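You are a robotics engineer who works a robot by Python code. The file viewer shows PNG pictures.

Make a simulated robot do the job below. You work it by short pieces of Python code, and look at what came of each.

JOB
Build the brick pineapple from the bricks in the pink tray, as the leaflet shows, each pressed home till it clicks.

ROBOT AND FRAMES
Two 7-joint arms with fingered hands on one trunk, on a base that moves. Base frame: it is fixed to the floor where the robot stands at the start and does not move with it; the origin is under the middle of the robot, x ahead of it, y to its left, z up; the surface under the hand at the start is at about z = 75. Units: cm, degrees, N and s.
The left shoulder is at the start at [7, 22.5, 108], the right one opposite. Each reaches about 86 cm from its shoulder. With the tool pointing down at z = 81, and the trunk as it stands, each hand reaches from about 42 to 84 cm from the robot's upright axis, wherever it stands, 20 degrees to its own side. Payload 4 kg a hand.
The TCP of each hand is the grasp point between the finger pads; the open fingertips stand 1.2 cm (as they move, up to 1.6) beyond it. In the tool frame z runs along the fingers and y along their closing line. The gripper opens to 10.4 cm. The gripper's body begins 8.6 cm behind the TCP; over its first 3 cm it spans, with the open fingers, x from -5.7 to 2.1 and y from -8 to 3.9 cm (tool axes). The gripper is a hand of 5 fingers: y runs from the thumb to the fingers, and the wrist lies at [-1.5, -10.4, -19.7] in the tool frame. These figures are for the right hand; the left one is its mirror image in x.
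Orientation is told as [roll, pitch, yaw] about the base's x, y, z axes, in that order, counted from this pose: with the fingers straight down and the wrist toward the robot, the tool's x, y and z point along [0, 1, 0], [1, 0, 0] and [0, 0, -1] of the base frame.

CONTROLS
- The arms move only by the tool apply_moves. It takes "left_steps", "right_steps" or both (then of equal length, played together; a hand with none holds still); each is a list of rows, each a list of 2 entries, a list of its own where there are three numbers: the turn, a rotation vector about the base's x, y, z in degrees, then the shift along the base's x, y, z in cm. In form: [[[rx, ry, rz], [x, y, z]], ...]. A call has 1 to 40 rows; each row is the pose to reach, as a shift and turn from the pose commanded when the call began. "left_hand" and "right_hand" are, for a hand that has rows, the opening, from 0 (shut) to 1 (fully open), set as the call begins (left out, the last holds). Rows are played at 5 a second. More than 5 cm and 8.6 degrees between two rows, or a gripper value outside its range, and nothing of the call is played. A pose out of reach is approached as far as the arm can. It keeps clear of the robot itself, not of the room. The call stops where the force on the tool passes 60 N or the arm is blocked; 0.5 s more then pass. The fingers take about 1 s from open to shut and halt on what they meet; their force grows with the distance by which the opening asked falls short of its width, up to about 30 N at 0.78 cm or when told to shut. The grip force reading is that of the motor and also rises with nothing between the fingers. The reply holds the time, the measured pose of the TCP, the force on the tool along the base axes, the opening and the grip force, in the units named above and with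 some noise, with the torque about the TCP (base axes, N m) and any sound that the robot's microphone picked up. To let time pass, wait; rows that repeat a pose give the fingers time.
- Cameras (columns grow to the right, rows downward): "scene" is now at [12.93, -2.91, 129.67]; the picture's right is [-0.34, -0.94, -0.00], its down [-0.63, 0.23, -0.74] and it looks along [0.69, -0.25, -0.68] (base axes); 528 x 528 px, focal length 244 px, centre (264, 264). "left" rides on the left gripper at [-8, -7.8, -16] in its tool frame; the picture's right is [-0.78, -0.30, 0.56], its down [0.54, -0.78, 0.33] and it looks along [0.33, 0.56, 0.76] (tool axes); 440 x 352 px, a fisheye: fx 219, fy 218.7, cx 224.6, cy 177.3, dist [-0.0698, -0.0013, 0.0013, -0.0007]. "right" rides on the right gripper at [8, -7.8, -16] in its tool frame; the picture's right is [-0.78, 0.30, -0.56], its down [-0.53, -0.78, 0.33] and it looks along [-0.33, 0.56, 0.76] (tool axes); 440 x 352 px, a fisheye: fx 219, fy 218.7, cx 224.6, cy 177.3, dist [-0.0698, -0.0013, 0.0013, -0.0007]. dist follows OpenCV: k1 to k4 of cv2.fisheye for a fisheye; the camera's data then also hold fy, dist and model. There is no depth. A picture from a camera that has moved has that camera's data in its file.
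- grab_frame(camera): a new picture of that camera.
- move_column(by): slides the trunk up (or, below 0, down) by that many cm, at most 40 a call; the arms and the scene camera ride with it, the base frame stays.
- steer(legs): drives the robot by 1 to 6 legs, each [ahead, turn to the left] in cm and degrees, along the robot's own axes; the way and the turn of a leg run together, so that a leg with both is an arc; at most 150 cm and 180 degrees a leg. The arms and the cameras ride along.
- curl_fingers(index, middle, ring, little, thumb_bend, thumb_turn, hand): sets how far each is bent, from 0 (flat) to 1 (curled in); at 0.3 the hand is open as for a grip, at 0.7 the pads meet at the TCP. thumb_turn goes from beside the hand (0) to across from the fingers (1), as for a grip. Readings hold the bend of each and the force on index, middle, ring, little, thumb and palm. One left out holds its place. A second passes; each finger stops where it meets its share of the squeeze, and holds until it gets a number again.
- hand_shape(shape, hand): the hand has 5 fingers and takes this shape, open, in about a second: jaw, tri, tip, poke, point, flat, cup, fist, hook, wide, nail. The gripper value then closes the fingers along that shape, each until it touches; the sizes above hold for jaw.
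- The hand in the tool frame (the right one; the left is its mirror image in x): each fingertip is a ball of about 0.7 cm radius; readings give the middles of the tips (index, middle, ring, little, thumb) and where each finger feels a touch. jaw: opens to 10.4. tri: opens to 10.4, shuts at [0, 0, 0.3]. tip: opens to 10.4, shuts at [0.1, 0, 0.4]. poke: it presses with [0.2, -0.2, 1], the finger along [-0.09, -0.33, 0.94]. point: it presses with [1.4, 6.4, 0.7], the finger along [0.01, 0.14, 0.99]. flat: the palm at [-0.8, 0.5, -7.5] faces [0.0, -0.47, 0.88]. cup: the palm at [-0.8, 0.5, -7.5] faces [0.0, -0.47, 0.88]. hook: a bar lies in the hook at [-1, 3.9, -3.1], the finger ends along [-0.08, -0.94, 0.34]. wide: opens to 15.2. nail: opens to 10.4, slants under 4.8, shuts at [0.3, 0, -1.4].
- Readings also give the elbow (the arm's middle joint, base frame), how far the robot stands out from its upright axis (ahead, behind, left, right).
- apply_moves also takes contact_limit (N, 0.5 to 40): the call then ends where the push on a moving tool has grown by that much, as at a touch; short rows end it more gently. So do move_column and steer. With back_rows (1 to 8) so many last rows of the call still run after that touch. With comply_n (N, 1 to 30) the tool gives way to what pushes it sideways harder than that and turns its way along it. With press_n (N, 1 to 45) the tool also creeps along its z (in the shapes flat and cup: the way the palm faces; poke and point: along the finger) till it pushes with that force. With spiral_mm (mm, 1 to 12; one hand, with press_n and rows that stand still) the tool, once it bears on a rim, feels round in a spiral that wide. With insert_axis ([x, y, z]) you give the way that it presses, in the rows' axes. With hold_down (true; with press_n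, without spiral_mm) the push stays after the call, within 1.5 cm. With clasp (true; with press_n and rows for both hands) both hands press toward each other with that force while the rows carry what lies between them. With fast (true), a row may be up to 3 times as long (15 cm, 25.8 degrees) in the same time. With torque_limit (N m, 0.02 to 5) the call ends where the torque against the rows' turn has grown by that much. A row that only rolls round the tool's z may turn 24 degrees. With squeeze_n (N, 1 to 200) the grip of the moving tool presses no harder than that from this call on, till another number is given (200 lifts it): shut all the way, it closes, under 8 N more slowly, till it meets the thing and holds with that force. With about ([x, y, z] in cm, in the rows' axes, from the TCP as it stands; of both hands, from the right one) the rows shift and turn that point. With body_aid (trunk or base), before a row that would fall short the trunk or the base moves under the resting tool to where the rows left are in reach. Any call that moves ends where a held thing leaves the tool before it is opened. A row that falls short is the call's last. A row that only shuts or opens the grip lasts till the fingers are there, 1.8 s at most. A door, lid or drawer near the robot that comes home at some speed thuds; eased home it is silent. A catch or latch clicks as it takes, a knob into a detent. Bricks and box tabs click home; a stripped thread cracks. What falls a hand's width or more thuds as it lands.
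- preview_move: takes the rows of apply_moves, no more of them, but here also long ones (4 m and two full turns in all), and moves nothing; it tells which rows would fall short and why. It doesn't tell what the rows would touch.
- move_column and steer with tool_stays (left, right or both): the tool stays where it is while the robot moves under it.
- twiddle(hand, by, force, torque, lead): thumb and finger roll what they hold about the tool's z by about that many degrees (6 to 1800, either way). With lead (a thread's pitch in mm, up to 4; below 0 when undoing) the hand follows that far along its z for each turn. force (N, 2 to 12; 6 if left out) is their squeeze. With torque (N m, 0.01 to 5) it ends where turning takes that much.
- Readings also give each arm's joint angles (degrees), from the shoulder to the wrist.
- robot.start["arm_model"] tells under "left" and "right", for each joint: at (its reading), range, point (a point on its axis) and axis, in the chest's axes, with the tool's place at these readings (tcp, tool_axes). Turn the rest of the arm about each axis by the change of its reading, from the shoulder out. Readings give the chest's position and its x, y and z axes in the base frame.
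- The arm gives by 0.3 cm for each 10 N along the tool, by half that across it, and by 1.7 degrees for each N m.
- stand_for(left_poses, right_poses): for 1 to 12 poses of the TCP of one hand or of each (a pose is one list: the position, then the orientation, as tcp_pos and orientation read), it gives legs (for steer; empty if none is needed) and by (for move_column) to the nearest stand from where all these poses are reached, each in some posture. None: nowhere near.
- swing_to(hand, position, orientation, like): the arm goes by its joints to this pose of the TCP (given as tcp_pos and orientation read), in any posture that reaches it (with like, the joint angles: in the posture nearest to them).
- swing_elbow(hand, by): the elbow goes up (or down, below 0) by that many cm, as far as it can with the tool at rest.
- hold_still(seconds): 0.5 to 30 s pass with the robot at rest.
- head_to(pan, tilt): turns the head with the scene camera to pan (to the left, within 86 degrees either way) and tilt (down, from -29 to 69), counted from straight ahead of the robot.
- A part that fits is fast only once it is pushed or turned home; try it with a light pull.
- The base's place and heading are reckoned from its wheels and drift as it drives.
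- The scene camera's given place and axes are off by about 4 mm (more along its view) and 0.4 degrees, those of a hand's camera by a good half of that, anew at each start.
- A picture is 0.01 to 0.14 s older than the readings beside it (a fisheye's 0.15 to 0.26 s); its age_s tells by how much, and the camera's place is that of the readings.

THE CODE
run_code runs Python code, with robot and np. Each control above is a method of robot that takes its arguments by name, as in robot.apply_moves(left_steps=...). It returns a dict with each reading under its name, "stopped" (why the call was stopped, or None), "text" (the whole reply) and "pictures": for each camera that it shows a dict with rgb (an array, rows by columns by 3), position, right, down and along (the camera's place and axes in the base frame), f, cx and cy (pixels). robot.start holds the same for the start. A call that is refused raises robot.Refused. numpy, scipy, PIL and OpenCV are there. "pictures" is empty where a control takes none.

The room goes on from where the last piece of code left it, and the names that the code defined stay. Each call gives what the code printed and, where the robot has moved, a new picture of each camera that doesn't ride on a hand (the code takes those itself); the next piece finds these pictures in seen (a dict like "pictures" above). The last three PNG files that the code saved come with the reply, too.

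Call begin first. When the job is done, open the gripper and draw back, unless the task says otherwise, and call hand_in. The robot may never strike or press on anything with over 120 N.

Request:
begin()

```text
The code runs in /workdir/runs/start0.
t: 0.0
left_tcp_pos: [61.16, 2.05, 105.15]
left_orientation: [0.0, 0.2, -0.1]
left_contact_force: [0.1, 0.6, 0.3]
left_wrist_torque: [0.01, -0.03, -0.02]
left_width: 10.35
left_gripper_force: 0.0
left_shape: jaw
left_bend: [0.3, 0.3, 0.3, 0.3, 0.3, 0.97]
left_finger forces: [0.0, 0.0, 0.0, 0.0, 0.0, 0.1]
left_fingertips: [[-0.63, 5.78, 0.3], [1.11, 5.9, 0.38], [2.78, 6.05, 0.01], [4.34, 5.69, -1.96], [0.0, -5.88, 0.14]]
left_joint angles: [76.9, 0.5, -36.3, 83.6, 25.3, -115.2, 40.4]
left_elbow: [39.25, 21.56, 102.34]
right_tcp_pos: [44.0, -42.85, 104.0]
right_orientation: [0.0, 0.1, -0.1]
right_contact_force: [0.5, 0.9, 0.7]
right_wrist_torque: [-0.01, -0.05, -0.01]
right_width: 10.33
right_gripper_force: 0.1
right_shape: jaw
right_bend: [0.3, 0.3, 0.3, 0.3, 0.3, 0.97]
right_finger forces: [0.0, 0.0, 0.0, 0.0, 0.1, 0.1]
right_fingertips: [[0.52, 5.81, 0.24], [-1.17, 5.96, 0.41], [-2.79, 5.87, 0.03], [-4.25, 5.68, -1.88], [-0.06, -5.9, 0.15]]
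right_joint angles: [22.0, 115.4, -9.6, 115.2, 104.0, -57.4, 22.3]
right_elbow: [3.54, -52.68, 121.62]
trunk travel left (down, up): [-57.5, 36.5]
robot x, y, heading: [0.21, 0.05, -0.1]
stands out: [68.6, 27.0, 30.8, 60.0]
chest position: [-0.05, 0.03, 107.97]
chest axes: [[1.0, 0.0, -0.0002], [0.0, 1.0, 0.0002], [0.0002, -0.0002, 1.0]]
head pan, tilt: [-20.1, 42.5]
at 0 s; pictures: scene
```

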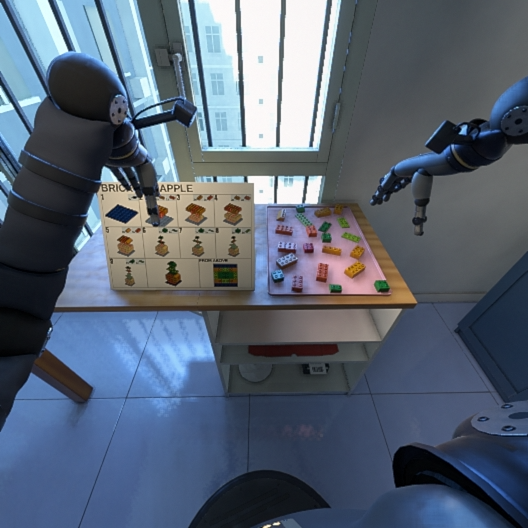

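```python
from PIL import Image
import cv2, json
print({k:(v if k not in('pictures','text') else '') for k,v in robot.start.items()})
def save(p,name,scale=1,crop=None):
    im=Image.fromarray(p['rgb'])
    if crop: im=im.crop(crop)
    if scale!=1: im=im.resize((int(im.width*scale),int(im.height*scale)),Image.LANCZOS)
    im.save(name)
r=robot.grab_frame(camera='scene'); print(r.keys())
S0=r['pictures']['scene']; print({k:v for k,v in S0.items() if k!='rgb'})
save(S0,'s.png',4,(90,165,420,320))
L0=robot.grab_frame(camera='left')['pictures']['left']; save(L0,'l.png',2)
R0=robot.grab_frame(camera='right')['pictures']['right']; save(R0,'r.png',2)
print({k:v for k,v in L0.items() if k!='rgb'})
```

```text
{'stopped': None, 'text': '', 't': 0.0, 'left_tcp_pos': [61.16, 2.05, 105.15], 'left_orientation': [0.0, 0.2, -0.1], 'left_contact_force': [0.1, 0.6, 0.3], 'left_wrist_torque': [0.01, -0.03, -0.02], 'left_width': 10.35, 'left_gripper_force': 0.0, 'left_shape': 'jaw', 'left_bend': [0.3, 0.3, 0.3, 0.3, 0.3, 0.97], 'left_finger forces': [0.0, 0.0, 0.0, 0.0, 0.0, 0.1], 'left_fingertips': [[-0.63, 5.78, 0.3], [1.11, 5.9, 0.38], [2.78, 6.05, 0.01], [4.34, 5.69, -1.96], [0.0, -5.88, 0.14]], 'left_joint angles': [76.9, 0.5, -36.3, 83.6, 25.3, -115.2, 40.4], 'left_elbow': [39.25, 21.56, 102.34], 'right_tcp_pos': [44.0, -42.85, 104.0], 'right_orientation': [0.0, 0.1, -0.1], 'right_contact_force': [0.5, 0.9, 0.7], 'right_wrist_torque': [-0.01, -0.05, -0.01], 'right_width': 10.33, 'right_gripper_force': 0.1, 'right_shape': 'jaw', 'right_bend': [0.3, 0.3, 0.3, 0.3, 0.3, 0.97], 'right_finger forces': [0.0, 0.0, 0.0, 0.0, 0.1, 0.1], 'right_fingertips': [[0.52, 5.81, 0.24], [-1.17, 5.96, 0.41], [-2.79, 5.87, 0.03], [-4.25, 5.68, -1.88], [-0.06, -5.9, 0.15]], 'right_joint angles': [22.0,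 115.4, -9.6, 115.2, 104.0, -57.4, 22.3], 'right_elbow': [3.54, -52.68, 121.62], 'trunk travel left (down, up)': [-57.5, 36.5], 'robot x, y, heading': [0.21, 0.05, -0.1], 'stands out': [68.6, 27.0, 30.8, 60.0], 'chest position': [-0.05, 0.03, 107.97], 'chest axes': [[1.0, 0.0, -0.0002], [0.0, 1.0, 0.0002], [0.0002, -0.0002, 1.0]], 'head pan, tilt': [-20.1, 42.5], 'pictures': '', 'arm_model': {'left': {'at': [76.95, 0.55, -36.27, 83.6, 25.27, -115.17, 40.42], 'range': [[-66.0, 170.0], [-23.0, 147.0], [-147.0, 147.0], [2.0, 144.0], [-164.0, 164.0], [-115.0, 115.0], [-172.0, 172.0]], 'point': [[6.98, 15.52, 0.0], [6.98, 22.52, 0.0], [16.63, 22.61, -2.23], [39.5, 21.65, -5.88], [44.32, 15.98, 0.98], [50.54, 3.62, 16.88], [53.85, 3.61, 12.49]], 'axis': [[0.0, -1.0, 0.0002], [0.2257, 0.0002, 0.9742], [-0.9741, -0.0095, 0.2257], [-0.126, -0.8063, -0.5779], [-0.2949, 0.5866, -0.7543], [-0.5182, -0.7614, -0.3896], [-0.6012, 0.0003, 0.7991]], 'slides': [False, False, False, False, False, False, False], 'tcp': [60.97, 2.11, -2.85], 'tool_axes': [[0.0002, 1.0, -0.0003], [1.0, -0.0002, -0.0008], [-0.0008, -0.0003, -1.0]]}, 'right': {'at': [22.01, 115.35, -9.58, 115.2, 104.01, -57.41, 22.32], 'range': [[-66.0, 170.0], [-23.0, 147.0], [-147.0, 147.0], [2.0, 144.0], [-164.0, 164.0], [-115.0, 115.0], [-172.0, 172.0]], 'point': [[6.98, -15.48, 0.01], [6.98, -22.48, 0.01], [5.39, -31.43, 3.94], [3.63, -52.44, 13.58], [13.55, -50.96, 14.88], [33.5, -44.21, 15.71], [36.82, -44.21, 11.32]], 'axis': [[0.0, -1.0, 0.0002], [-0.9271, -0.0001, -0.3749], [-0.1605, -0.9036, 0.3971], [-0.1797, 0.4224, 0.8884], [0.9465, 0.3203, 0.0392], [0.3035, -0.925, 0.2287], [0.602, 0.0001, -0.7985]], 'slides': [False, False, False, False, False, False, False], 'tcp': [43.95, -42.71, -4.02], 'tool_axes': [[-0.0003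, 1.0, -0.0001], [1.0, 0.0003, 0.0003], [0.0003, -0.0001, -1.0]]}}}
dict_keys(['stopped', 'text', 'taken', 'pictures'])
{'position': array([ 12.93,  -2.91, 129.67]), 'right': array([-3.435e-01, -9.391e-01, -1.000e-04]), 'down': array([-0.6347,  0.2322, -0.7371]), 'along': array([ 0.6922, -0.2531, -0.6758]), 'f': 244.2, 'cx': 264.0, 'cy': 264.0, 'age_s': 0.076}
{'position': array([ 53.25,  -5.94, 121.18]), 'right': array([-0.2959, -0.7763, -0.5565]), 'down': array([-0.7778,  0.5341, -0.3314]), 'along': array([ 0.5545,  0.3348, -0.7618]), 'f': 219.0, 'cx': 224.6, 'cy': 177.3, 'fy': 218.7, 'dist': array([-0.0698, -0.0013,  0.0013, -0.0007]), 'model': 'fisheye', 'age_s': 0.161}
at 0 s; pictures: s.png, l.png, r.png
```

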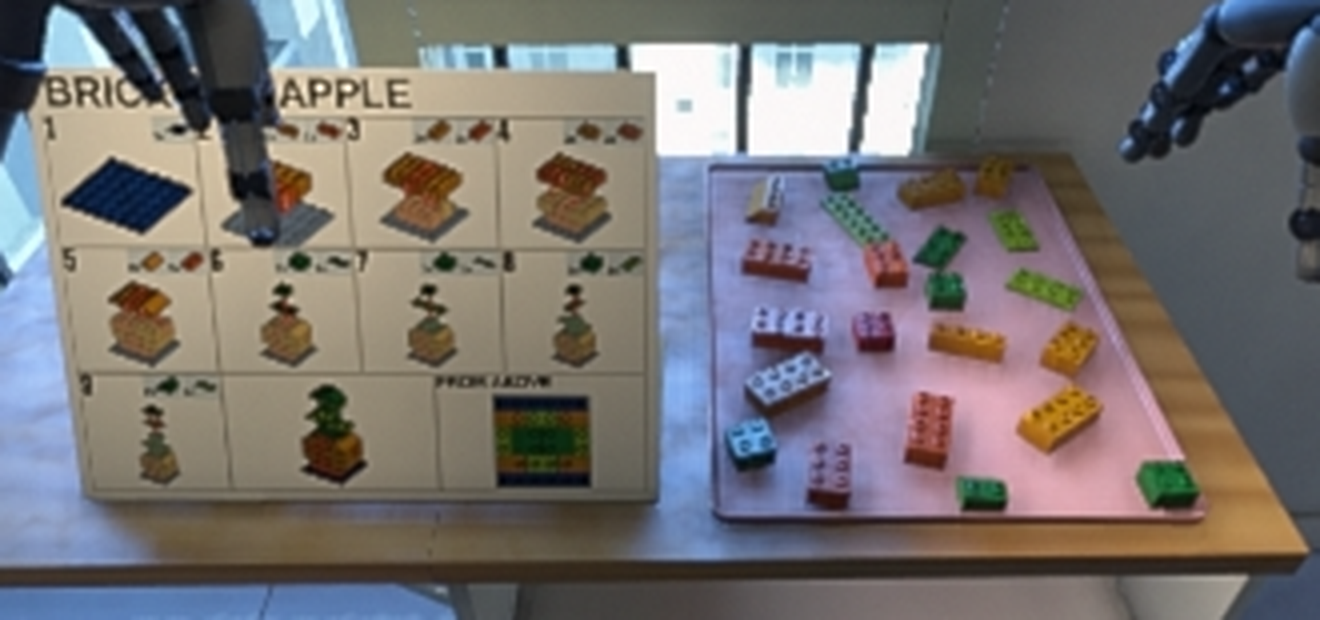

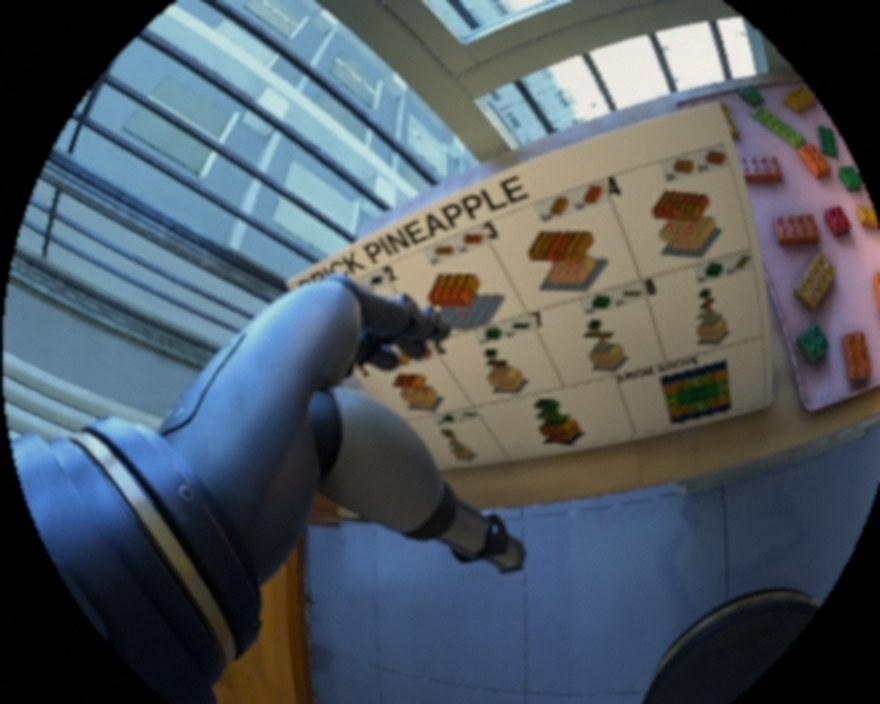

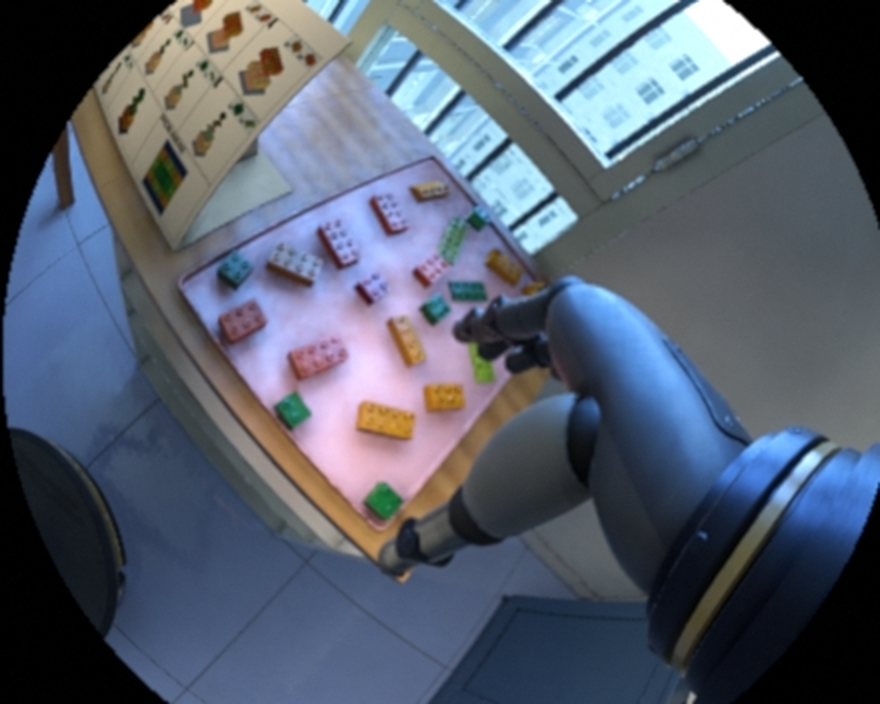

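```python
import time
r=robot.head_to(pan=25,tilt=42)
print(r['text'])
S=robot.grab_frame(camera='scene')['pictures']['scene']; save(S,'s.png',2)
```

```text
t: 1.5
left_tcp_pos: [61.16, 2.05, 105.15]
left_orientation: [0.0, 0.2, -0.1]
left_contact_force: [0.2, 0.2, 0.3]
left_wrist_torque: [0.0, 0.01, 0.01]
left_width: 10.35
left_gripper_force: 0.1
left_shape: jaw
left_bend: [0.3, 0.3, 0.3, 0.3, 0.3, 0.97]
left_finger forces: [0.1, 0.0, 0.1, 0.0, 0.1, 0.1]
left_fingertips: [[-0.63, 5.78, 0.3], [1.11, 5.9, 0.38], [2.78, 6.05, 0.01], [4.34, 5.69, -1.96], [0.0, -5.88, 0.14]]
left_joint angles: [76.9, 0.5, -36.3, 83.6, 25.3, -115.2, 40.4]
left_elbow: [39.25, 21.56, 102.34]
right_tcp_pos: [44.0, -42.85, 104.0]
right_orientation: [0.0, 0.1, -0.1]
right_contact_force: [-0.4, 0.1, 0.0]
right_wrist_torque: [0.02, 0.0, 0.01]
right_width: 10.33
right_gripper_force: 0.1
right_shape: jaw
right_bend: [0.3, 0.3, 0.3, 0.3, 0.3, 0.97]
right_finger forces: [0.1, 0.0, 0.1, 0.1, 0.1, 0.1]
right_fingertips: [[0.52, 5.81, 0.24], [-1.17, 5.96, 0.41], [-2.79, 5.87, 0.03], [-4.25, 5.68, -1.88], [-0.06, -5.9, 0.15]]
right_joint angles: [22.0, 115.4, -9.6, 115.2, 104.0, -57.4, 22.3]
right_elbow: [3.54, -52.68, 121.62]
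trunk travel left (down, up): [-57.5, 36.5]
robot x, y, heading: [0.21, 0.05, -0.1]
stands out: [68.6, 27.0, 30.8, 60.0]
chest position: [-0.05, 0.03, 107.97]
chest axes: [[1.0, 0.0, -0.0001], [0.0, 1.0, 0.0002], [0.0001, -0.0002, 1.0]]
head pan, tilt: [25.0, 42.0]
at 2 s; pictures: scene, s.png
```

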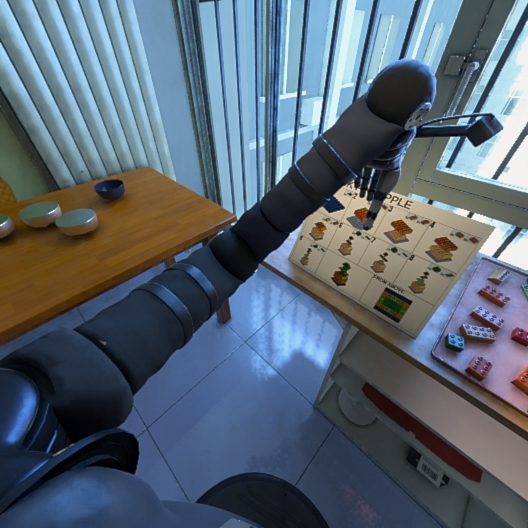

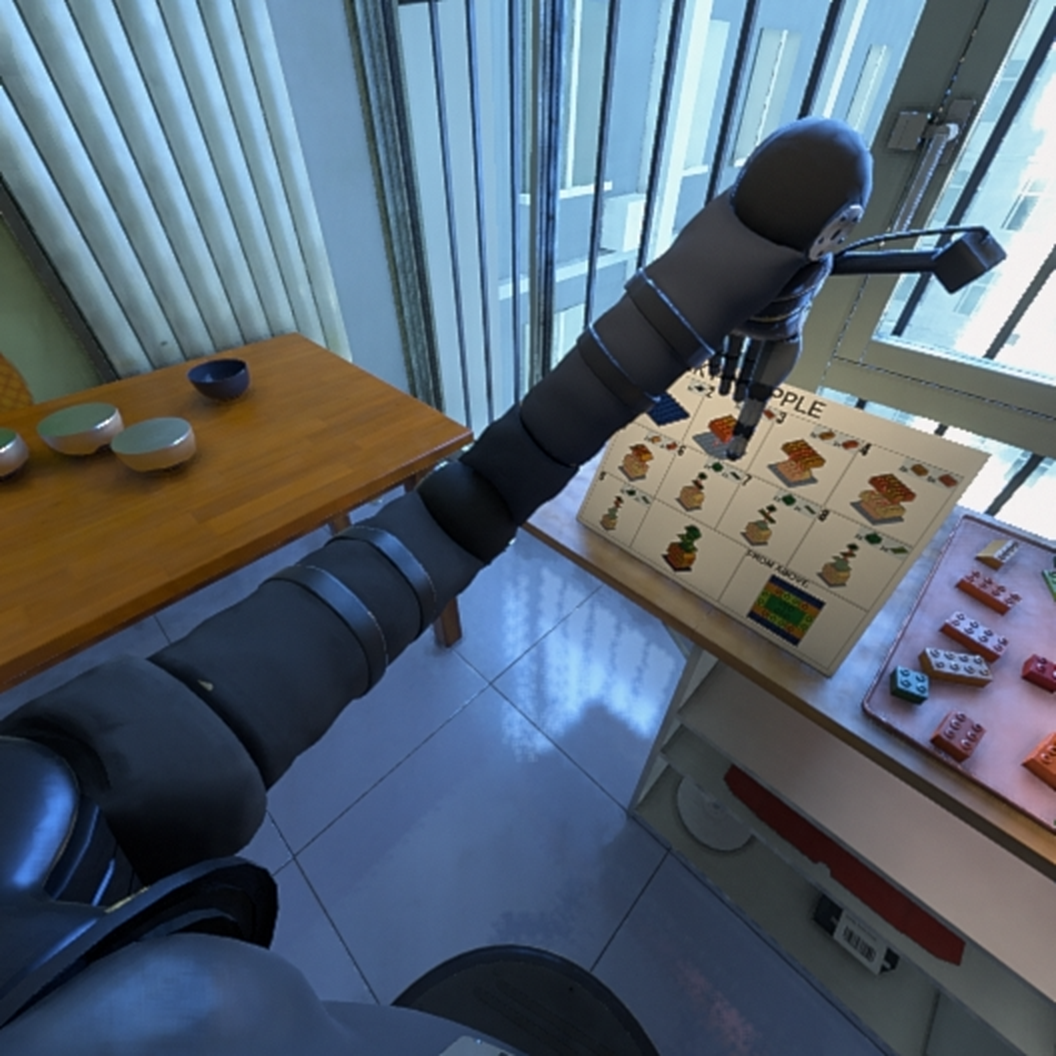

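```python
from scipy.spatial.transform import Rotation as Rot
np.set_printoptions(precision=2,suppress=True,linewidth=160)
RB=np.array([[0,1,0],[1,0,0],[0,0,-1.]]).T
def o2R(o): return Rot.from_euler('xyz',o,degrees=True).as_matrix()@RB
def R2o(R): return Rot.from_matrix(R@RB.T).as_euler('xyz',degrees=True)
def camR(p): 
    M=np.array([p['right'],p['down'],p['along']]).T
    u,s,vt=np.linalg.svd(M); return u@vt
def rays(p,uv):
    uv=np.atleast_2d(np.array(uv,float))
    if p.get('model')=='fisheye':
        K=np.array([[p['f'],0,p['cx']],[0,p['fy'],p['cy']],[0,0,1]])
        n=cv2.fisheye.undistortPoints(uv.reshape(-1,1,2),K,np.array(p['dist'],float)).reshape(-1,2)
    else: n=(uv-[p['cx'],p['cy']])/p['f']
    d=np.c_[n,np.ones(len(n))]@camR(p).T
    return d/np.linalg.norm(d,axis=1)[:,None]
def onz(p,uv,z):
    d=rays(p,uv); o=np.array(p['position'])
    return o+d*((z-o[2])/d[:,2])[:,None]
def proj(p,X):
    X=np.atleast_2d(np.array(X,float)); c=(X-p['position'])@camR(p)
    if p.get('model')=='fisheye':
        r=np.hypot(c[:,0],c[:,1])+1e-12; th=np.arctan2(r,c[:,2]); k=p['dist']
        td=th*(1+k[0]*th**2+k[1]*th**4+k[2]*th**6+k[3]*th**8)
        return np.c_[p['f']*td*c[:,0]/r+p['cx'],p['fy']*td*c[:,1]/r+p['cy']]
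    return c[:,:2]/c[:,2:]*p['f']+[p['cx'],p['cy']]
def tri(obs):
    A=np.zeros((3,3));b=np.zeros(3)
    for p,uv in obs:
        d=rays(p,uv)[0];M=np.eye(3)-np.outer(d,d);A+=M;b+=M@p['position']
    X=np.linalg.solve(A,b); return X,[proj(p,X)[0]-uv for p,uv in obs]
f=lambda x,y:(90+x/4,165+y/4)
print('leaflet bottom',onz(S0,[f(85,497),f(657,497)],75))
print('tray',onz(S0,[f(715,520),f(1205,520),f(1035,165),f(708,165)],75.5))
print('table',onz(S0,[f(1308,553),f(1072,153),f(0,568)],75))
print('leaflet top right',tri([(S0,f(655,73)),(S,(992/2,452/2)),(L0,(720/2,103/2)),(R0,(350/2,42/2))]))
print('leaflet bot right',tri([(S0,f(657,497)),(S,(830/2,675/2)),(L0,(772/2,407/2)),(R0,(173/2,248/2))]))
print('tray fl',tri([(S0,f(715,520)),(S,(863/2,712/2)),(L0,(805/2,412/2)),(R0,(178/2,282/2))]))
```

```text
leaflet bottom [[ 74.11  23.14  75.  ]
 [ 59.48 -16.84  75.  ]]
tray [[ 55.52 -19.94  75.5 ]
 [ 43.39 -53.11  75.5 ]
 [ 91.03 -71.38  75.5 ]
 [103.46 -37.43  75.5 ]]
table [[ 38.74 -58.26  75.  ]
 [ 92.62 -77.55  75.  ]
 [ 68.94  28.1   75.  ]]
leaflet top right (array([ 72.44, -22.23, 101.42]), [array([1.65, 0.44]), array([0.82, 0.07]), array([-2.52, -0.32]), array([-1.01, -0.67])])
leaflet bot right (array([ 58.39, -16.88,  75.77]), [array([1.23, 0.85]), array([ 1.98, -0.29]), array([-2.14, -0.5 ]), array([-1.31,  0.03])])
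tray fl (array([ 55.43, -20.35,  75.19]), [array([1.42, 0.57]), array([ 0.62, -1.81]), array([-1.37, -0.15]), array([-1.15,  1.03])])
at 2 s; pictures: none, as the robot has not moved
```

```python
def grab(c): return robot.grab_frame(camera=c)['pictures'][c]
robot.head_to(pan=75,tilt=30); A=grab('scene'); save(A,'a.png',1.5)
robot.head_to(pan=-75,tilt=30); B=grab('scene'); save(B,'b.png',1.5)
r=robot.move_column(by=20)
robot.head_to(pan=-5,tilt=42); C=grab('left'); save(C,'c.png',2)
```

```text
at 11 s; pictures: scene, a.png, b.png, c.png
```

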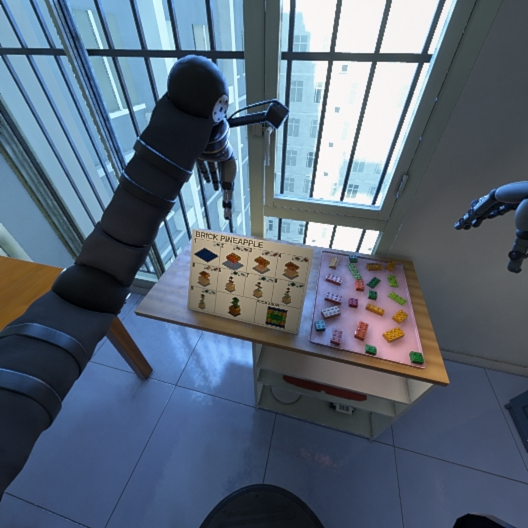

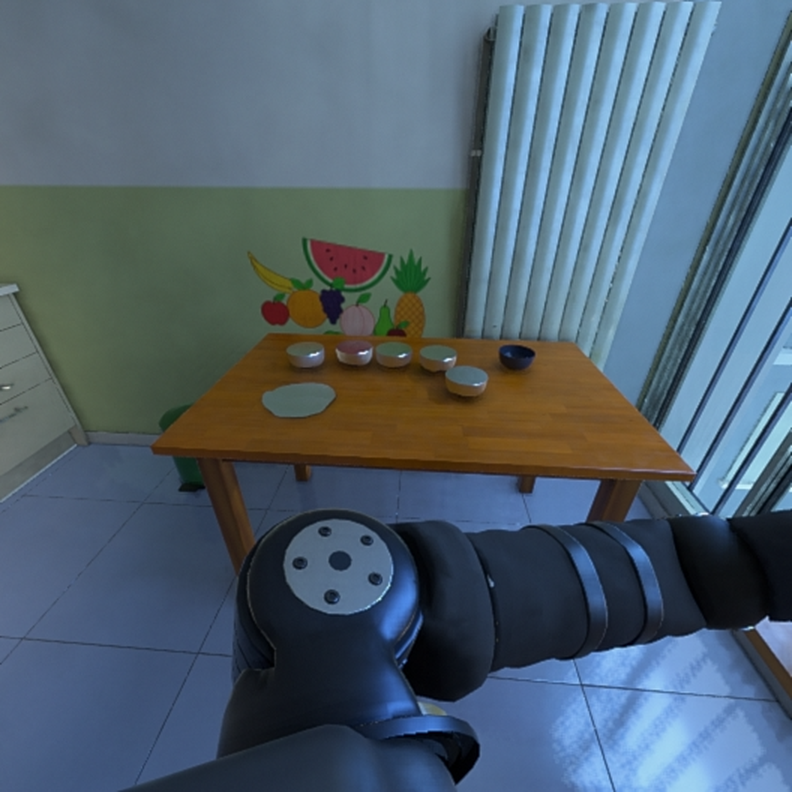

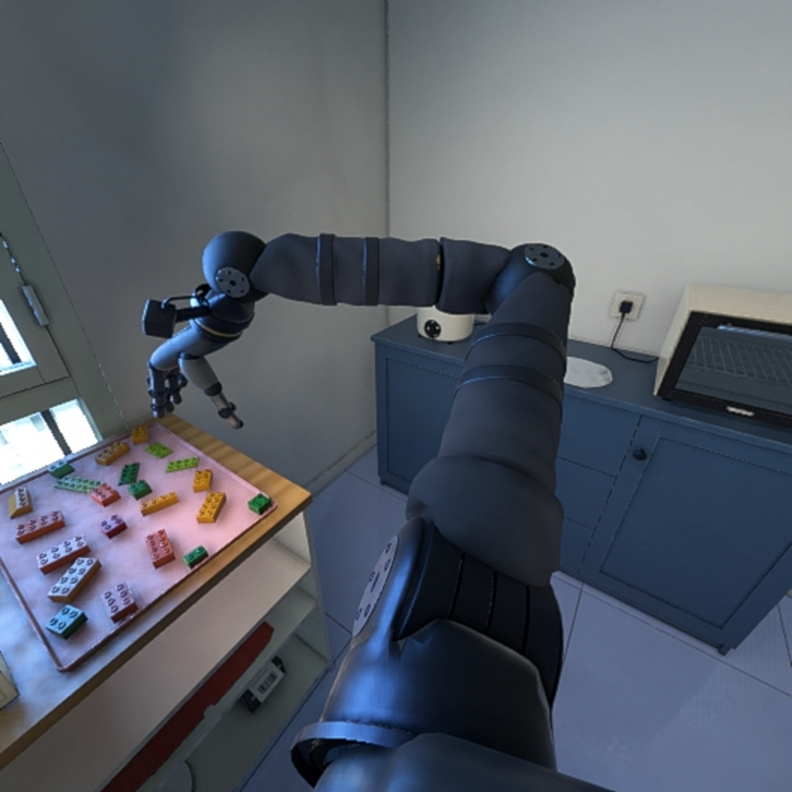

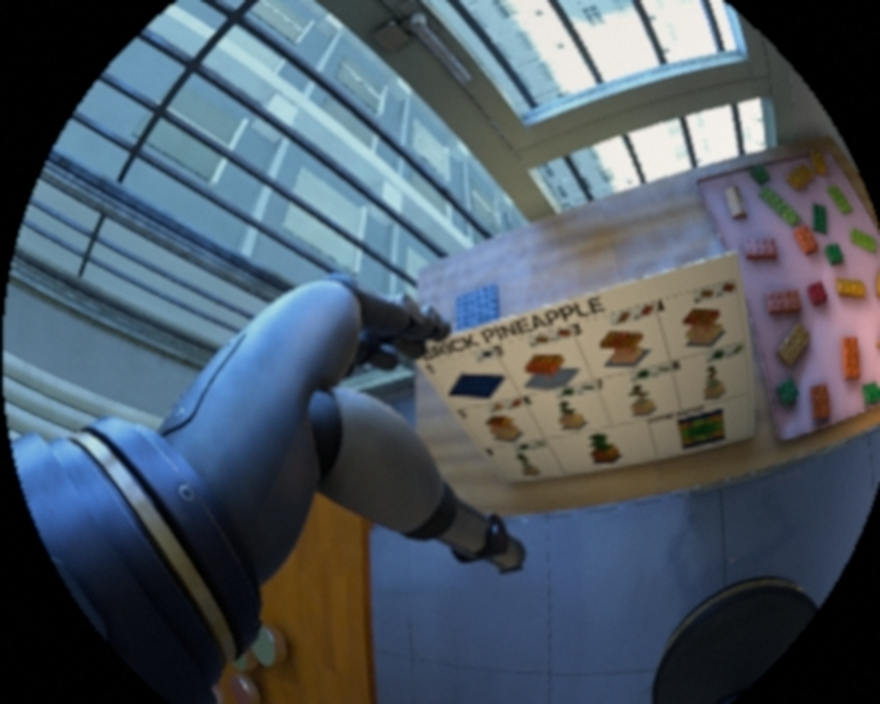

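```python
S1=seen['scene']
print('plate',onz(C,[(457/2,293/2),(498/2,284/2),(501/2,318/2),(456/2,330/2)],75.5))
print('table',onz(S1,[(135,312),(450,384),(410,255),(190,238)],75))
print('table far left',onz(C,[(420/2,270/2),(835/2,140/2)],75))
print('other table',onz(A,[(695/1.5,473/1.5),(152/1.5,448/1.5),(575/1.5,342/1.5)],75))
print('other table leg',onz(S1,[(147,378)],0))
print('cabinet',onz(S1,[(258,410),(375,440)],0))
print(r['text'])
```

```text
plate [[112.97  16.32  75.5 ]
 [108.48   7.7   75.5 ]
 [101.2   10.29  75.5 ]
 [105.07  19.68  75.5 ]]
table [[ 73.68  42.47  75.  ]
 [ 38.47 -58.18  75.  ]
 [ 96.44 -78.05  75.  ]
 [119.76  28.32  75.  ]]
table far left [[126.28  22.48  75.  ]
 [ 90.47 -77.41  75.  ]]
other table [[ 89.33  52.36  75.  ]
 [-32.38  94.54  75.  ]
 [116.57 127.96  75.  ]]
other table leg [[83.16 63.92  0.  ]]
cabinet [[ 59.9   -1.57   0.  ]
 [ 40.94 -59.89   0.  ]]
t: 8.9
left_tcp_pos: [60.99, 2.11, 125.1]
left_orientation: [0.0, 0.2, -0.1]
left_contact_force: [-0.2, -0.5, -0.1]
left_wrist_torque: [-0.02, -0.02, 0.04]
left_width: 10.35
left_gripper_force: 0.1
left_shape: jaw
left_bend: [0.3, 0.3, 0.3, 0.3, 0.3, 0.97]
left_finger forces: [0.1, 0.0, 0.0, 0.0, 0.1, 0.1]
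left_fingertips: [[-0.63, 5.78, 0.3], [1.11, 5.9, 0.38], [2.78, 6.05, 0.01], [4.34, 5.69, -1.96], [0.0, -5.88, 0.14]]
left_joint angles: [77.2, 0.6, -36.3, 83.5, 25.5, -115.2, 40.5]
left_elbow: [39.34, 21.52, 122.02]
right_tcp_pos: [44.0, -42.86, 123.83]
right_orientation: [0.0, 0.1, -0.1]
right_contact_force: [0.4, -1.1, 0.0]
right_wrist_torque: [0.01, -0.06, 0.01]
right_width: 10.33
right_gripper_force: 0.2
right_shape: jaw
right_bend: [0.3, 0.3, 0.3, 0.3, 0.3, 0.97]
right_finger forces: [0.0, 0.0, 0.0, 0.0, 0.0, 0.0]
right_fingertips: [[0.52, 5.81, 0.24], [-1.17, 5.96, 0.41], [-2.79, 5.87, 0.03], [-4.25, 5.68, -1.88], [-0.06, -5.9, 0.15]]
right_joint angles: [22.1, 115.4, -9.5, 115.1, 104.1, -57.5, 22.2]
right_elbow: [3.59, -52.55, 141.32]
trunk travel left (down, up): [-77.5, 16.5]
robot x, y, heading: [0.21, 0.05, -0.1]
stands out: [68.6, 27.0, 30.8, 60.0]
chest position: [0.1, -0.07, 127.75]
chest axes: [[1.0, 0.0, -0.0005], [0.0, 1.0, 0.0004], [0.0005, -0.0004, 1.0]]
head pan, tilt: [-75.0, 29.9]
at 11 s; pictures: none, as the robot has not moved
```

```python
TY=-19.3
def Rz(d): return Rot.from_euler('z',d,degrees=True).as_matrix()
def Ry(d): return Rot.from_euler('y',d,degrees=True).as_matrix()
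def Rx(d): return Rot.from_euler('x',d,degrees=True).as_matrix()
RT=Rz(TY)
def T2B(p): return np.array(p,float)@RT.T
def B2T(p): return np.array(p,float)@RT
LAST={'r':None}
def st():
    r=robot.hold_still(seconds=0.5); LAST['r']=r; return r
def pose(h,r=None):
    r=r or LAST['r']
    return np.array(r[h+'_tcp_pos']),o2R(r[h+'_orientation'])
def rows_to(p0,R0,p1,R1,step=3.0,astep=6.0,nmin=1):
    rv=Rot.from_matrix(R1@R0.T).as_rotvec(degrees=True); d=np.array(p1)-p0
    n=max(nmin,int(np.ceil(np.linalg.norm(d)/step)),int(np.ceil(np.linalg.norm(rv)/astep)))
    return [[list(map(float,rv*i/n)),list(map(float,d*i/n))] for i in range(1,n+1)]
def brief(r,h):
    print(h,'T',B2T(r[h+'_tcp_pos']),'o',r[h+'_orientation'],'F',r[h+'_contact_force'],'w',r[h+'_width'],'stop',r['stopped'],{k:v for k,v in r.items() if 'sound' in k or 'heard' in k})
def prev(h,p1,R1):
    p0,R0=pose(h)
    return robot.preview_move(**{h+'_steps':rows_to(p0,R0,p1,R1,4.5,8)})['text']
def go(h,p1,R1=None,step=3.0,astep=6.0,quiet=False,**kw):
    p0,R0=pose(h)
    if R1 is None: R1=R0
    rows=rows_to(p0,R0,p1,R1,step,astep)
    assert len(rows)<=40,len(rows)
    r=robot.apply_moves(**{h+'_steps':rows},**kw); LAST['r']=r
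    p,R=pose(h); e=np.linalg.norm(p-p1); ea=np.degrees(Rot.from_matrix(R@R1.T).magnitude())
    if not quiet or r['stopped'] or e>0.5 or ea>2: brief(r,h); print('  err',round(e,2),round(ea,1))
    return r
CAMP={'left':np.array([-8,-7.8,-16.]),'right':np.array([8,-7.8,-16.])}
st()
n_leaf=T2B([np.cos(np.radians(30)),0,-0.5])
def leafpt(u,v): # u cm from left edge, v cm up from the bottom
    return T2B([61+v*0.5,46-u,75.5+v*0.866])
for o in ([0,-45,-10],[0,-45,-20],[0,-40,-30]):
    R=o2R(o); print(o,'view dir in tool',R.T@n_leaf)
    p=leafpt(21,15)-n_leaf*24-R@CAMP['left']; print(B2T(p)); print(prev('left',p,R))
```

```text
[0, -45, -10] view dir in tool [-0.14  0.25  0.96]
[63.03 35.61 94.69]
every row is in reach
left fingertips at the last pose, as now bent (base frame): [[75.4, 11.4, 98.6], [75.9, 13.1, 98.6], [75.9, 14.8, 98.9], [74.7, 16.5, 100.1], [67.3, 13.4, 90.4]]
[0, -45, -20] view dir in tool [0.01 0.26 0.97]
[64.64 32.79 94.69]
every row is in reach
left fingertips at the last pose, as now bent (base frame): [[75.7, 7.5, 98.6], [76.4, 9.1, 98.6], [76.8, 10.7, 98.9], [75.9, 12.7, 100.0], [68.1, 10.9, 90.4]]
[0, -40, -30] view dir in tool [0.16 0.33 0.93]
[65.18 29.84 93.25]
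every row is in reach
left fingertips at the last pose, as now bent (base frame): [[75.1, 3.8, 96.7], [76.1, 5.2, 96.7], [76.8, 6.7, 97.1], [76.3, 8.7, 98.4], [67.6, 8.8, 89.3]]
at 11 s; pictures: scene
```

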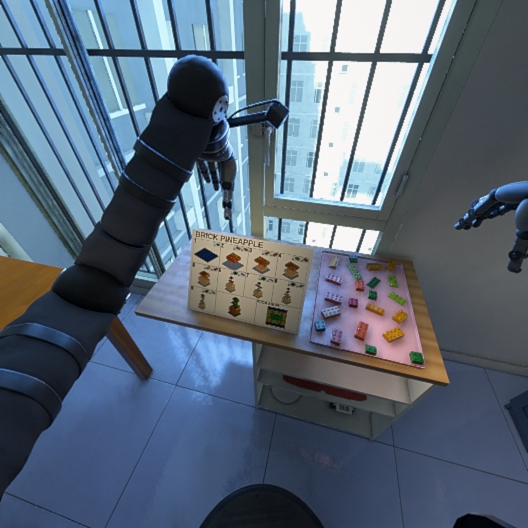

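```python
R=o2R([0,-45,-15])
p=leafpt(21,15)-n_leaf*27-R@CAMP['left']
go('left',p+[-3,1,8],R)
go('left',p,R)
La=grab('left'); save(La,'l.png',2.5)
print(LAST['r']['left_elbow'],LAST['r']['chest position'])
```

```text
left T [ 58.34  34.07 104.01] o [-0.1, -45.0, -14.8] F [-0.3, 0.6, -0.7] w 10.36 stop None {}
  err 0.3 0.1
left T [60.89 34.27 96.38] o [-0.2, -44.9, -14.7] F [-0.1, -0.2, 0.3] w 10.36 stop None {}
  err 0.46 0.2
[22.38, 35.63, 102.09] [-0.07, -0.03, 127.98]
at 15 s; pictures: scene, l.png
```

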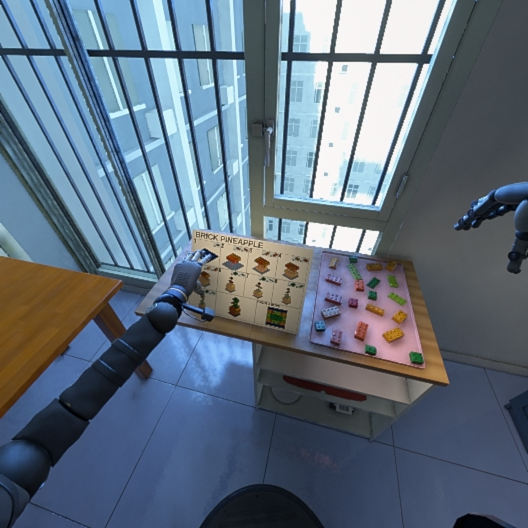

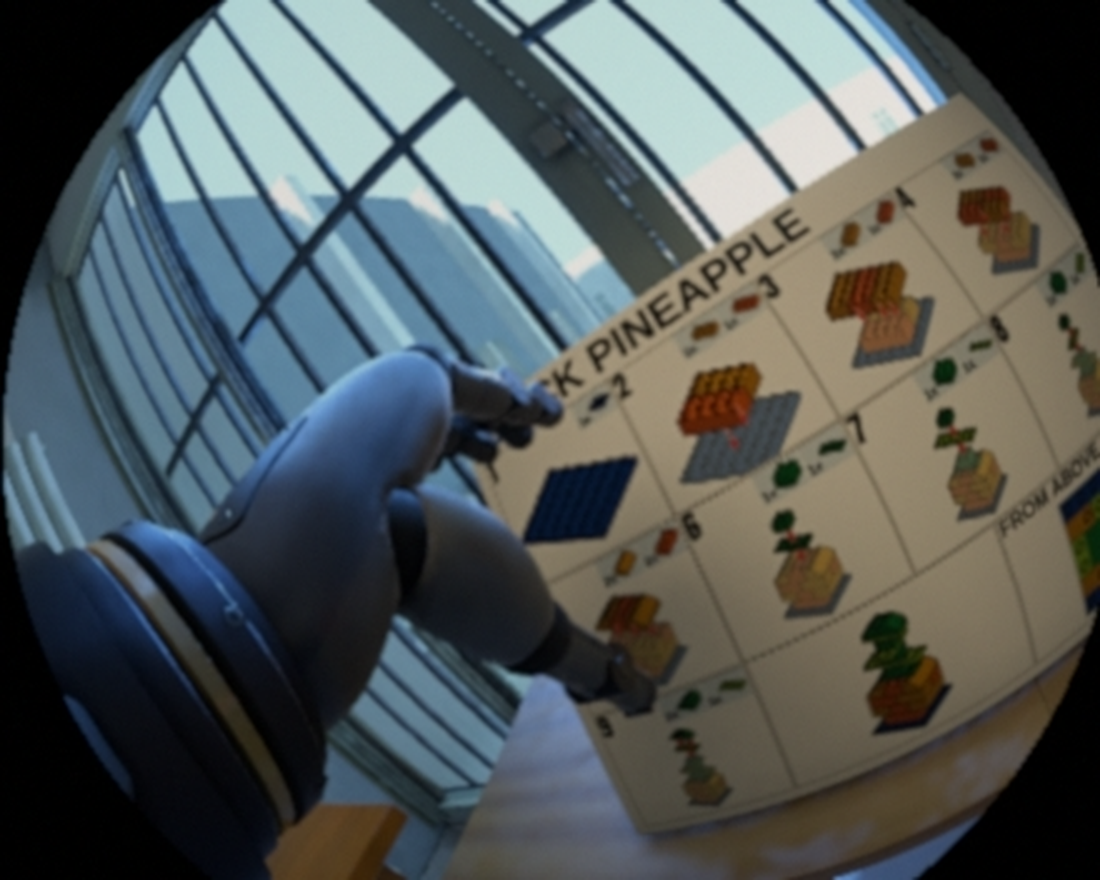

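```python
g=lambda x,y:(x/2.5,y/2.5)
TR,e=tri([(S0,f(655,73)),(S,(992/2,452/2)),(L0,(720/2,103/2)),(La,g(960,93))]);print(B2T(TR),e)
BL,e=tri([(S0,f(85,497)),(S,(577/2,521/2)),(La,g(645,835)),(S1,(188,307))]);print(B2T(BL),e)
BR,e=tri([(S0,f(657,497)),(S,(830/2,675/2)),(L0,(772/2,407/2)),(R0,(173/2,248/2))]);print(B2T(BR),e)
eu=(BR-BL)/np.linalg.norm(BR-BL); ev=TR-BR; ev-=eu*(ev@eu); Hh=np.linalg.norm(ev); ev/=Hh; en=np.cross(eu,ev)
print(np.linalg.norm(BR-BL),Hh,B2T(eu),B2T(ev),B2T(en))
def lp(u,v): return BL+eu*u+ev*v
def rect(p,O,ex,ey,w,h,s,interp=cv2.INTER_CUBIC):
    X,Y=np.meshgrid((np.arange(int(w*s))+.5)/s,(np.arange(int(h*s))+.5)/s)
    P=O+X[...,None]*ex+Y[...,None]*ey
    uv=proj(p,P.reshape(-1,3)).reshape(X.shape+(2,)).astype(np.float32)
    return cv2.remap(p['rgb'],uv[...,0],uv[...,1],interp)
r=LAST['r']
p,R=pose('left')
tips=p+np.array(r['left_fingertips'])@R.T
print('clear',(tips-BL)@en, (np.array(La['position'])-BL)@en)
Image.fromarray(rect(La,lp(-1,31),eu,-ev,45,32,28)).save('l.png')
```

```text
[ 75.19   3.1  101.64] [array([1.08, 0.5 ]), array([ 0.2 , -0.09]), array([-1.9 ,  0.76]), array([-0.61, -1.07])]
[62.92 46.54 73.68] [array([2.07, 1.36]), array([-0.02, -1.08]), array([-4.15, -1.54]), array([0.51, 1.2 ])]
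[60.69  3.37 75.77] [array([1.23, 0.85]), array([ 1.98, -0.29]), array([-2.14, -0.5 ]), array([-1.31,  0.03])]
43.28457273998827 29.654703956183113 [-0.05 -1.    0.05] [0.49 0.02 0.87] [-0.87  0.07  0.49]
clear [10.11 10.23 10.77 12.96 13.44] 28.002454582525626
at 15 s; pictures: l.png
```

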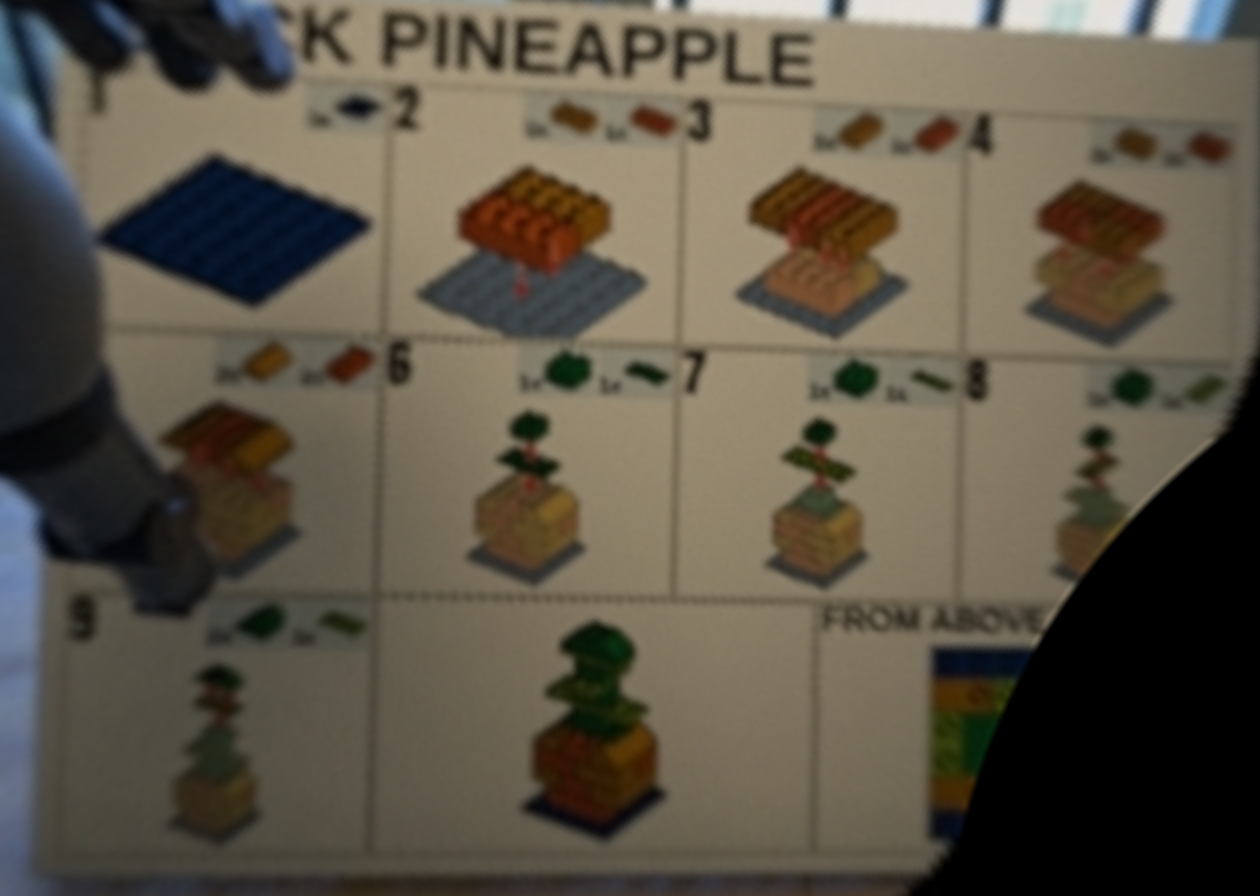

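```python
BR=T2B([60.9,3.3,75.5]); BL=T2B([61.6,45.5,75.5]); TR=T2B([75.4,3.0,101.5])
eu=(BR-BL)/np.linalg.norm(BR-BL); ev=TR-BR; ev-=eu*(ev@eu); Hh=np.linalg.norm(ev); ev/=Hh; en=np.cross(eu,ev)
R=o2R([0,-45,-15])
LV={}
for (u,v) in [(14,21),(24,21),(34,21),(34,13),(24,13),(14,13),(5,13)]:
    p=lp(u,v)+en*21.5-R@CAMP['left']
    r=go('left',p,R,quiet=True,contact_limit=4)
    st()
    pp,RR=pose('left'); tips=pp+np.array(r['left_fingertips'])@RR.T
    LV[(u,v)]=[grab('left') for i in range(3)]
    print((u,v),((tips-BL)@en).min())
def avg(ps):
    q=dict(ps[0]); q['rgb']=np.mean([p['rgb'].astype(np.float32) for p in ps],0); return q
def enh(im,gain=None,sig=0,amt=0):
    im=im.astype(np.float32)
    if sig: im=im+amt*(im-cv2.GaussianBlur(im,(0,0),sig))
    if gain is None: gain=235/np.percentile(im.reshape(-1,3),90,axis=0)
    return np.clip(im*gain,0,255).astype(np.uint8)
ims=[enh(rect(avg(LV[k]),lp(k[0]-6,k[1]+6),eu,-ev,14,11,45),None,6,1.0) for k in [(14,21),(24,21),(34,21),(5,13)]]
Image.fromarray(np.vstack([np.hstack(ims[:2]),np.hstack(ims[2:])])).save('a.png')
ims=[enh(rect(avg(LV[k]),lp(k[0]-6,k[1]+6),eu,-ev,14,11,45),None,6,1.0) for k in [(14,13),(24,13),(34,13),(5,13)]]
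Image.fromarray(np.vstack([np.hstack(ims[:2]),np.hstack(ims[2:])])).save('b.png')
```

```text
(14, 21) 2.49246967688892
(24, 21) 2.7828374154215454
(34, 21) 2.738359075931269
(34, 13) 2.862984193672586
(24, 13) 2.798134023916219
(14, 13) 2.7477063323773243
(5, 13) 3.001438389235901
at 48 s; pictures: scene, a.png, b.png
```

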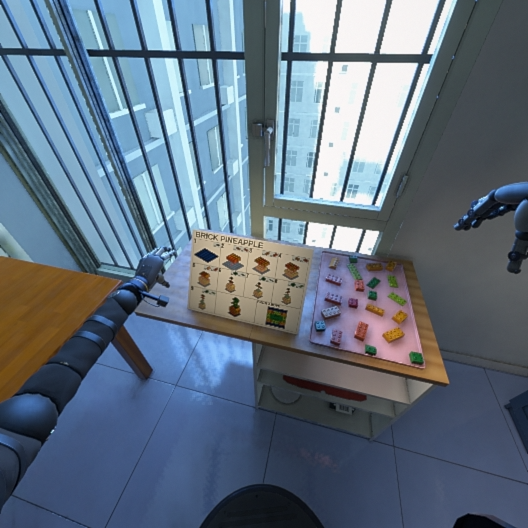

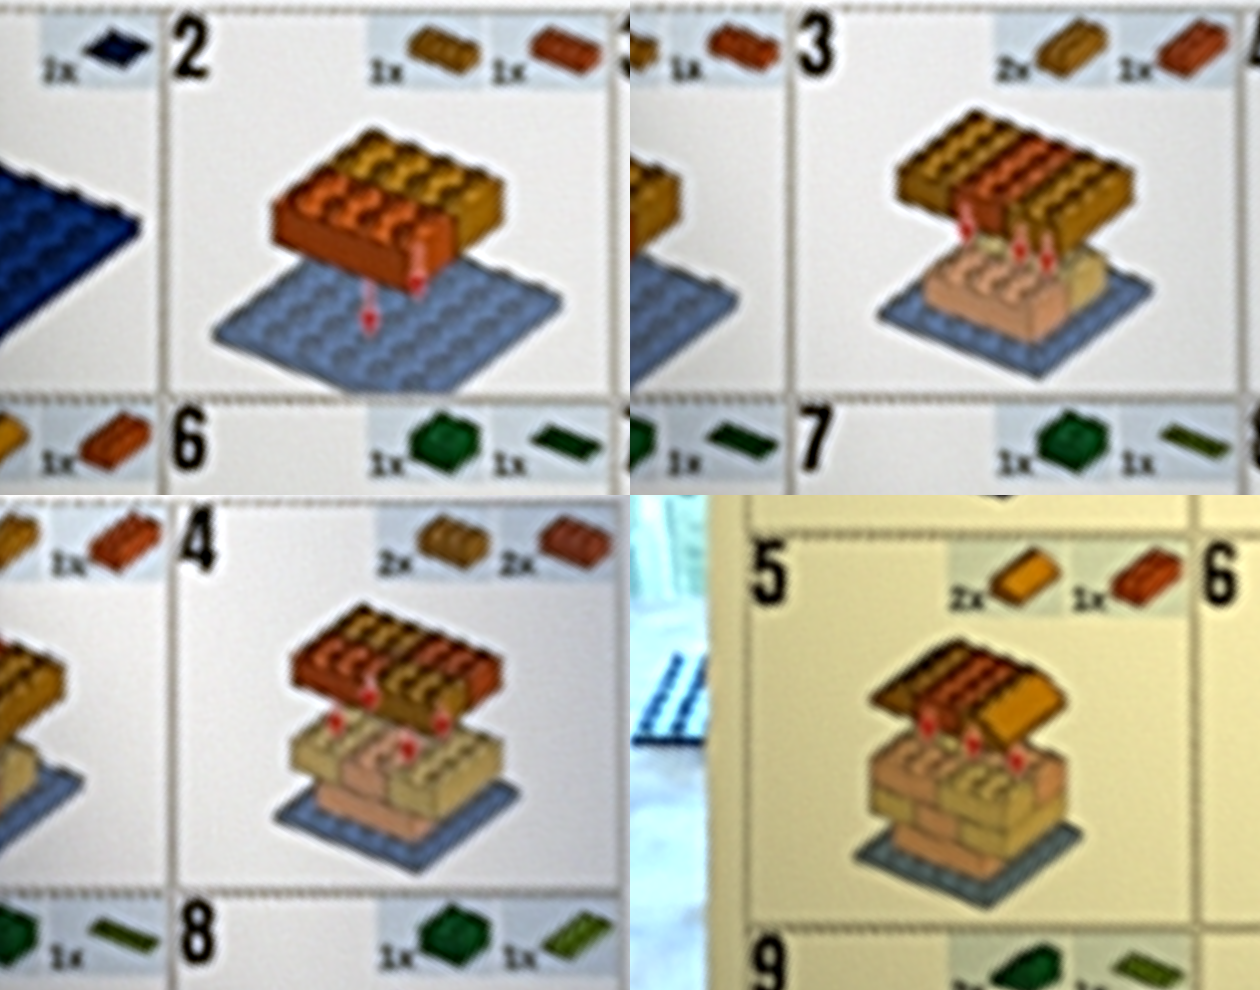

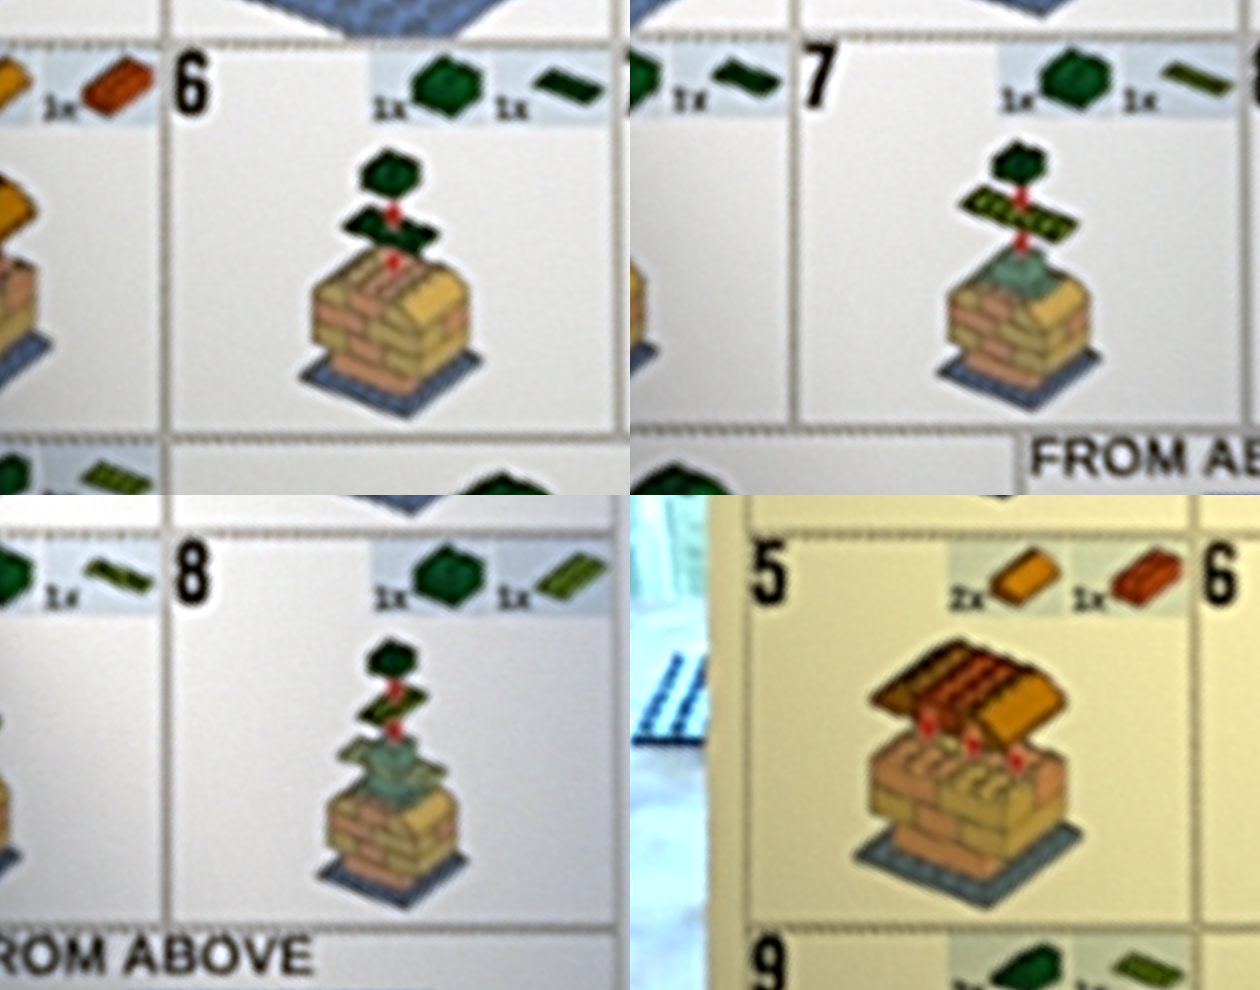

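```python
for (u,v) in [(5,6),(19,6),(33,6)]:
    p=lp(u,v)+en*21.5-R@CAMP['left']
    r=go('left',p,R,quiet=True,contact_limit=4)
    st()
    pp,RR=pose('left'); tips=pp+np.array(r['left_fingertips'])@RR.T
    LV[(u,v)]=[grab('left') for i in range(4)]
    print((u,v),((tips-BL)@en).min(),tips[:,2].min())
go('left',lp(33,12)+en*32-R@CAMP['left'],R)
gain=np.array([1.55,1.7,2.0])
ims=[enh(rect(avg(LV[k]),lp(u0,10.5),eu,-ev,w,10,70),gain,9,1.0) for k,u0,w in [((5,6),3,9),((19,6),15,8)]]
Image.fromarray(np.hstack(ims)).save('a.png')
Image.fromarray(enh(rect(avg(LV[(33,6)]),lp(27,10.5),eu,-ev,13,10,70),gain,9,1.0)).save('b.png')
```

```text
(5, 6) 2.5448693169598067 81.04741094229895
(19, 6) 2.7384859173325093 81.17614108891254
(33, 6) 2.8513479936977313 81.21614108891255
left T [55.17 21.96 95.52] o [0.4, -45.1, -15.1] F [0.5, -0.2, 0.4] w 10.36 stop None {}
  err 0.29 0.4
at 67 s; pictures: scene, a.png, b.png
```

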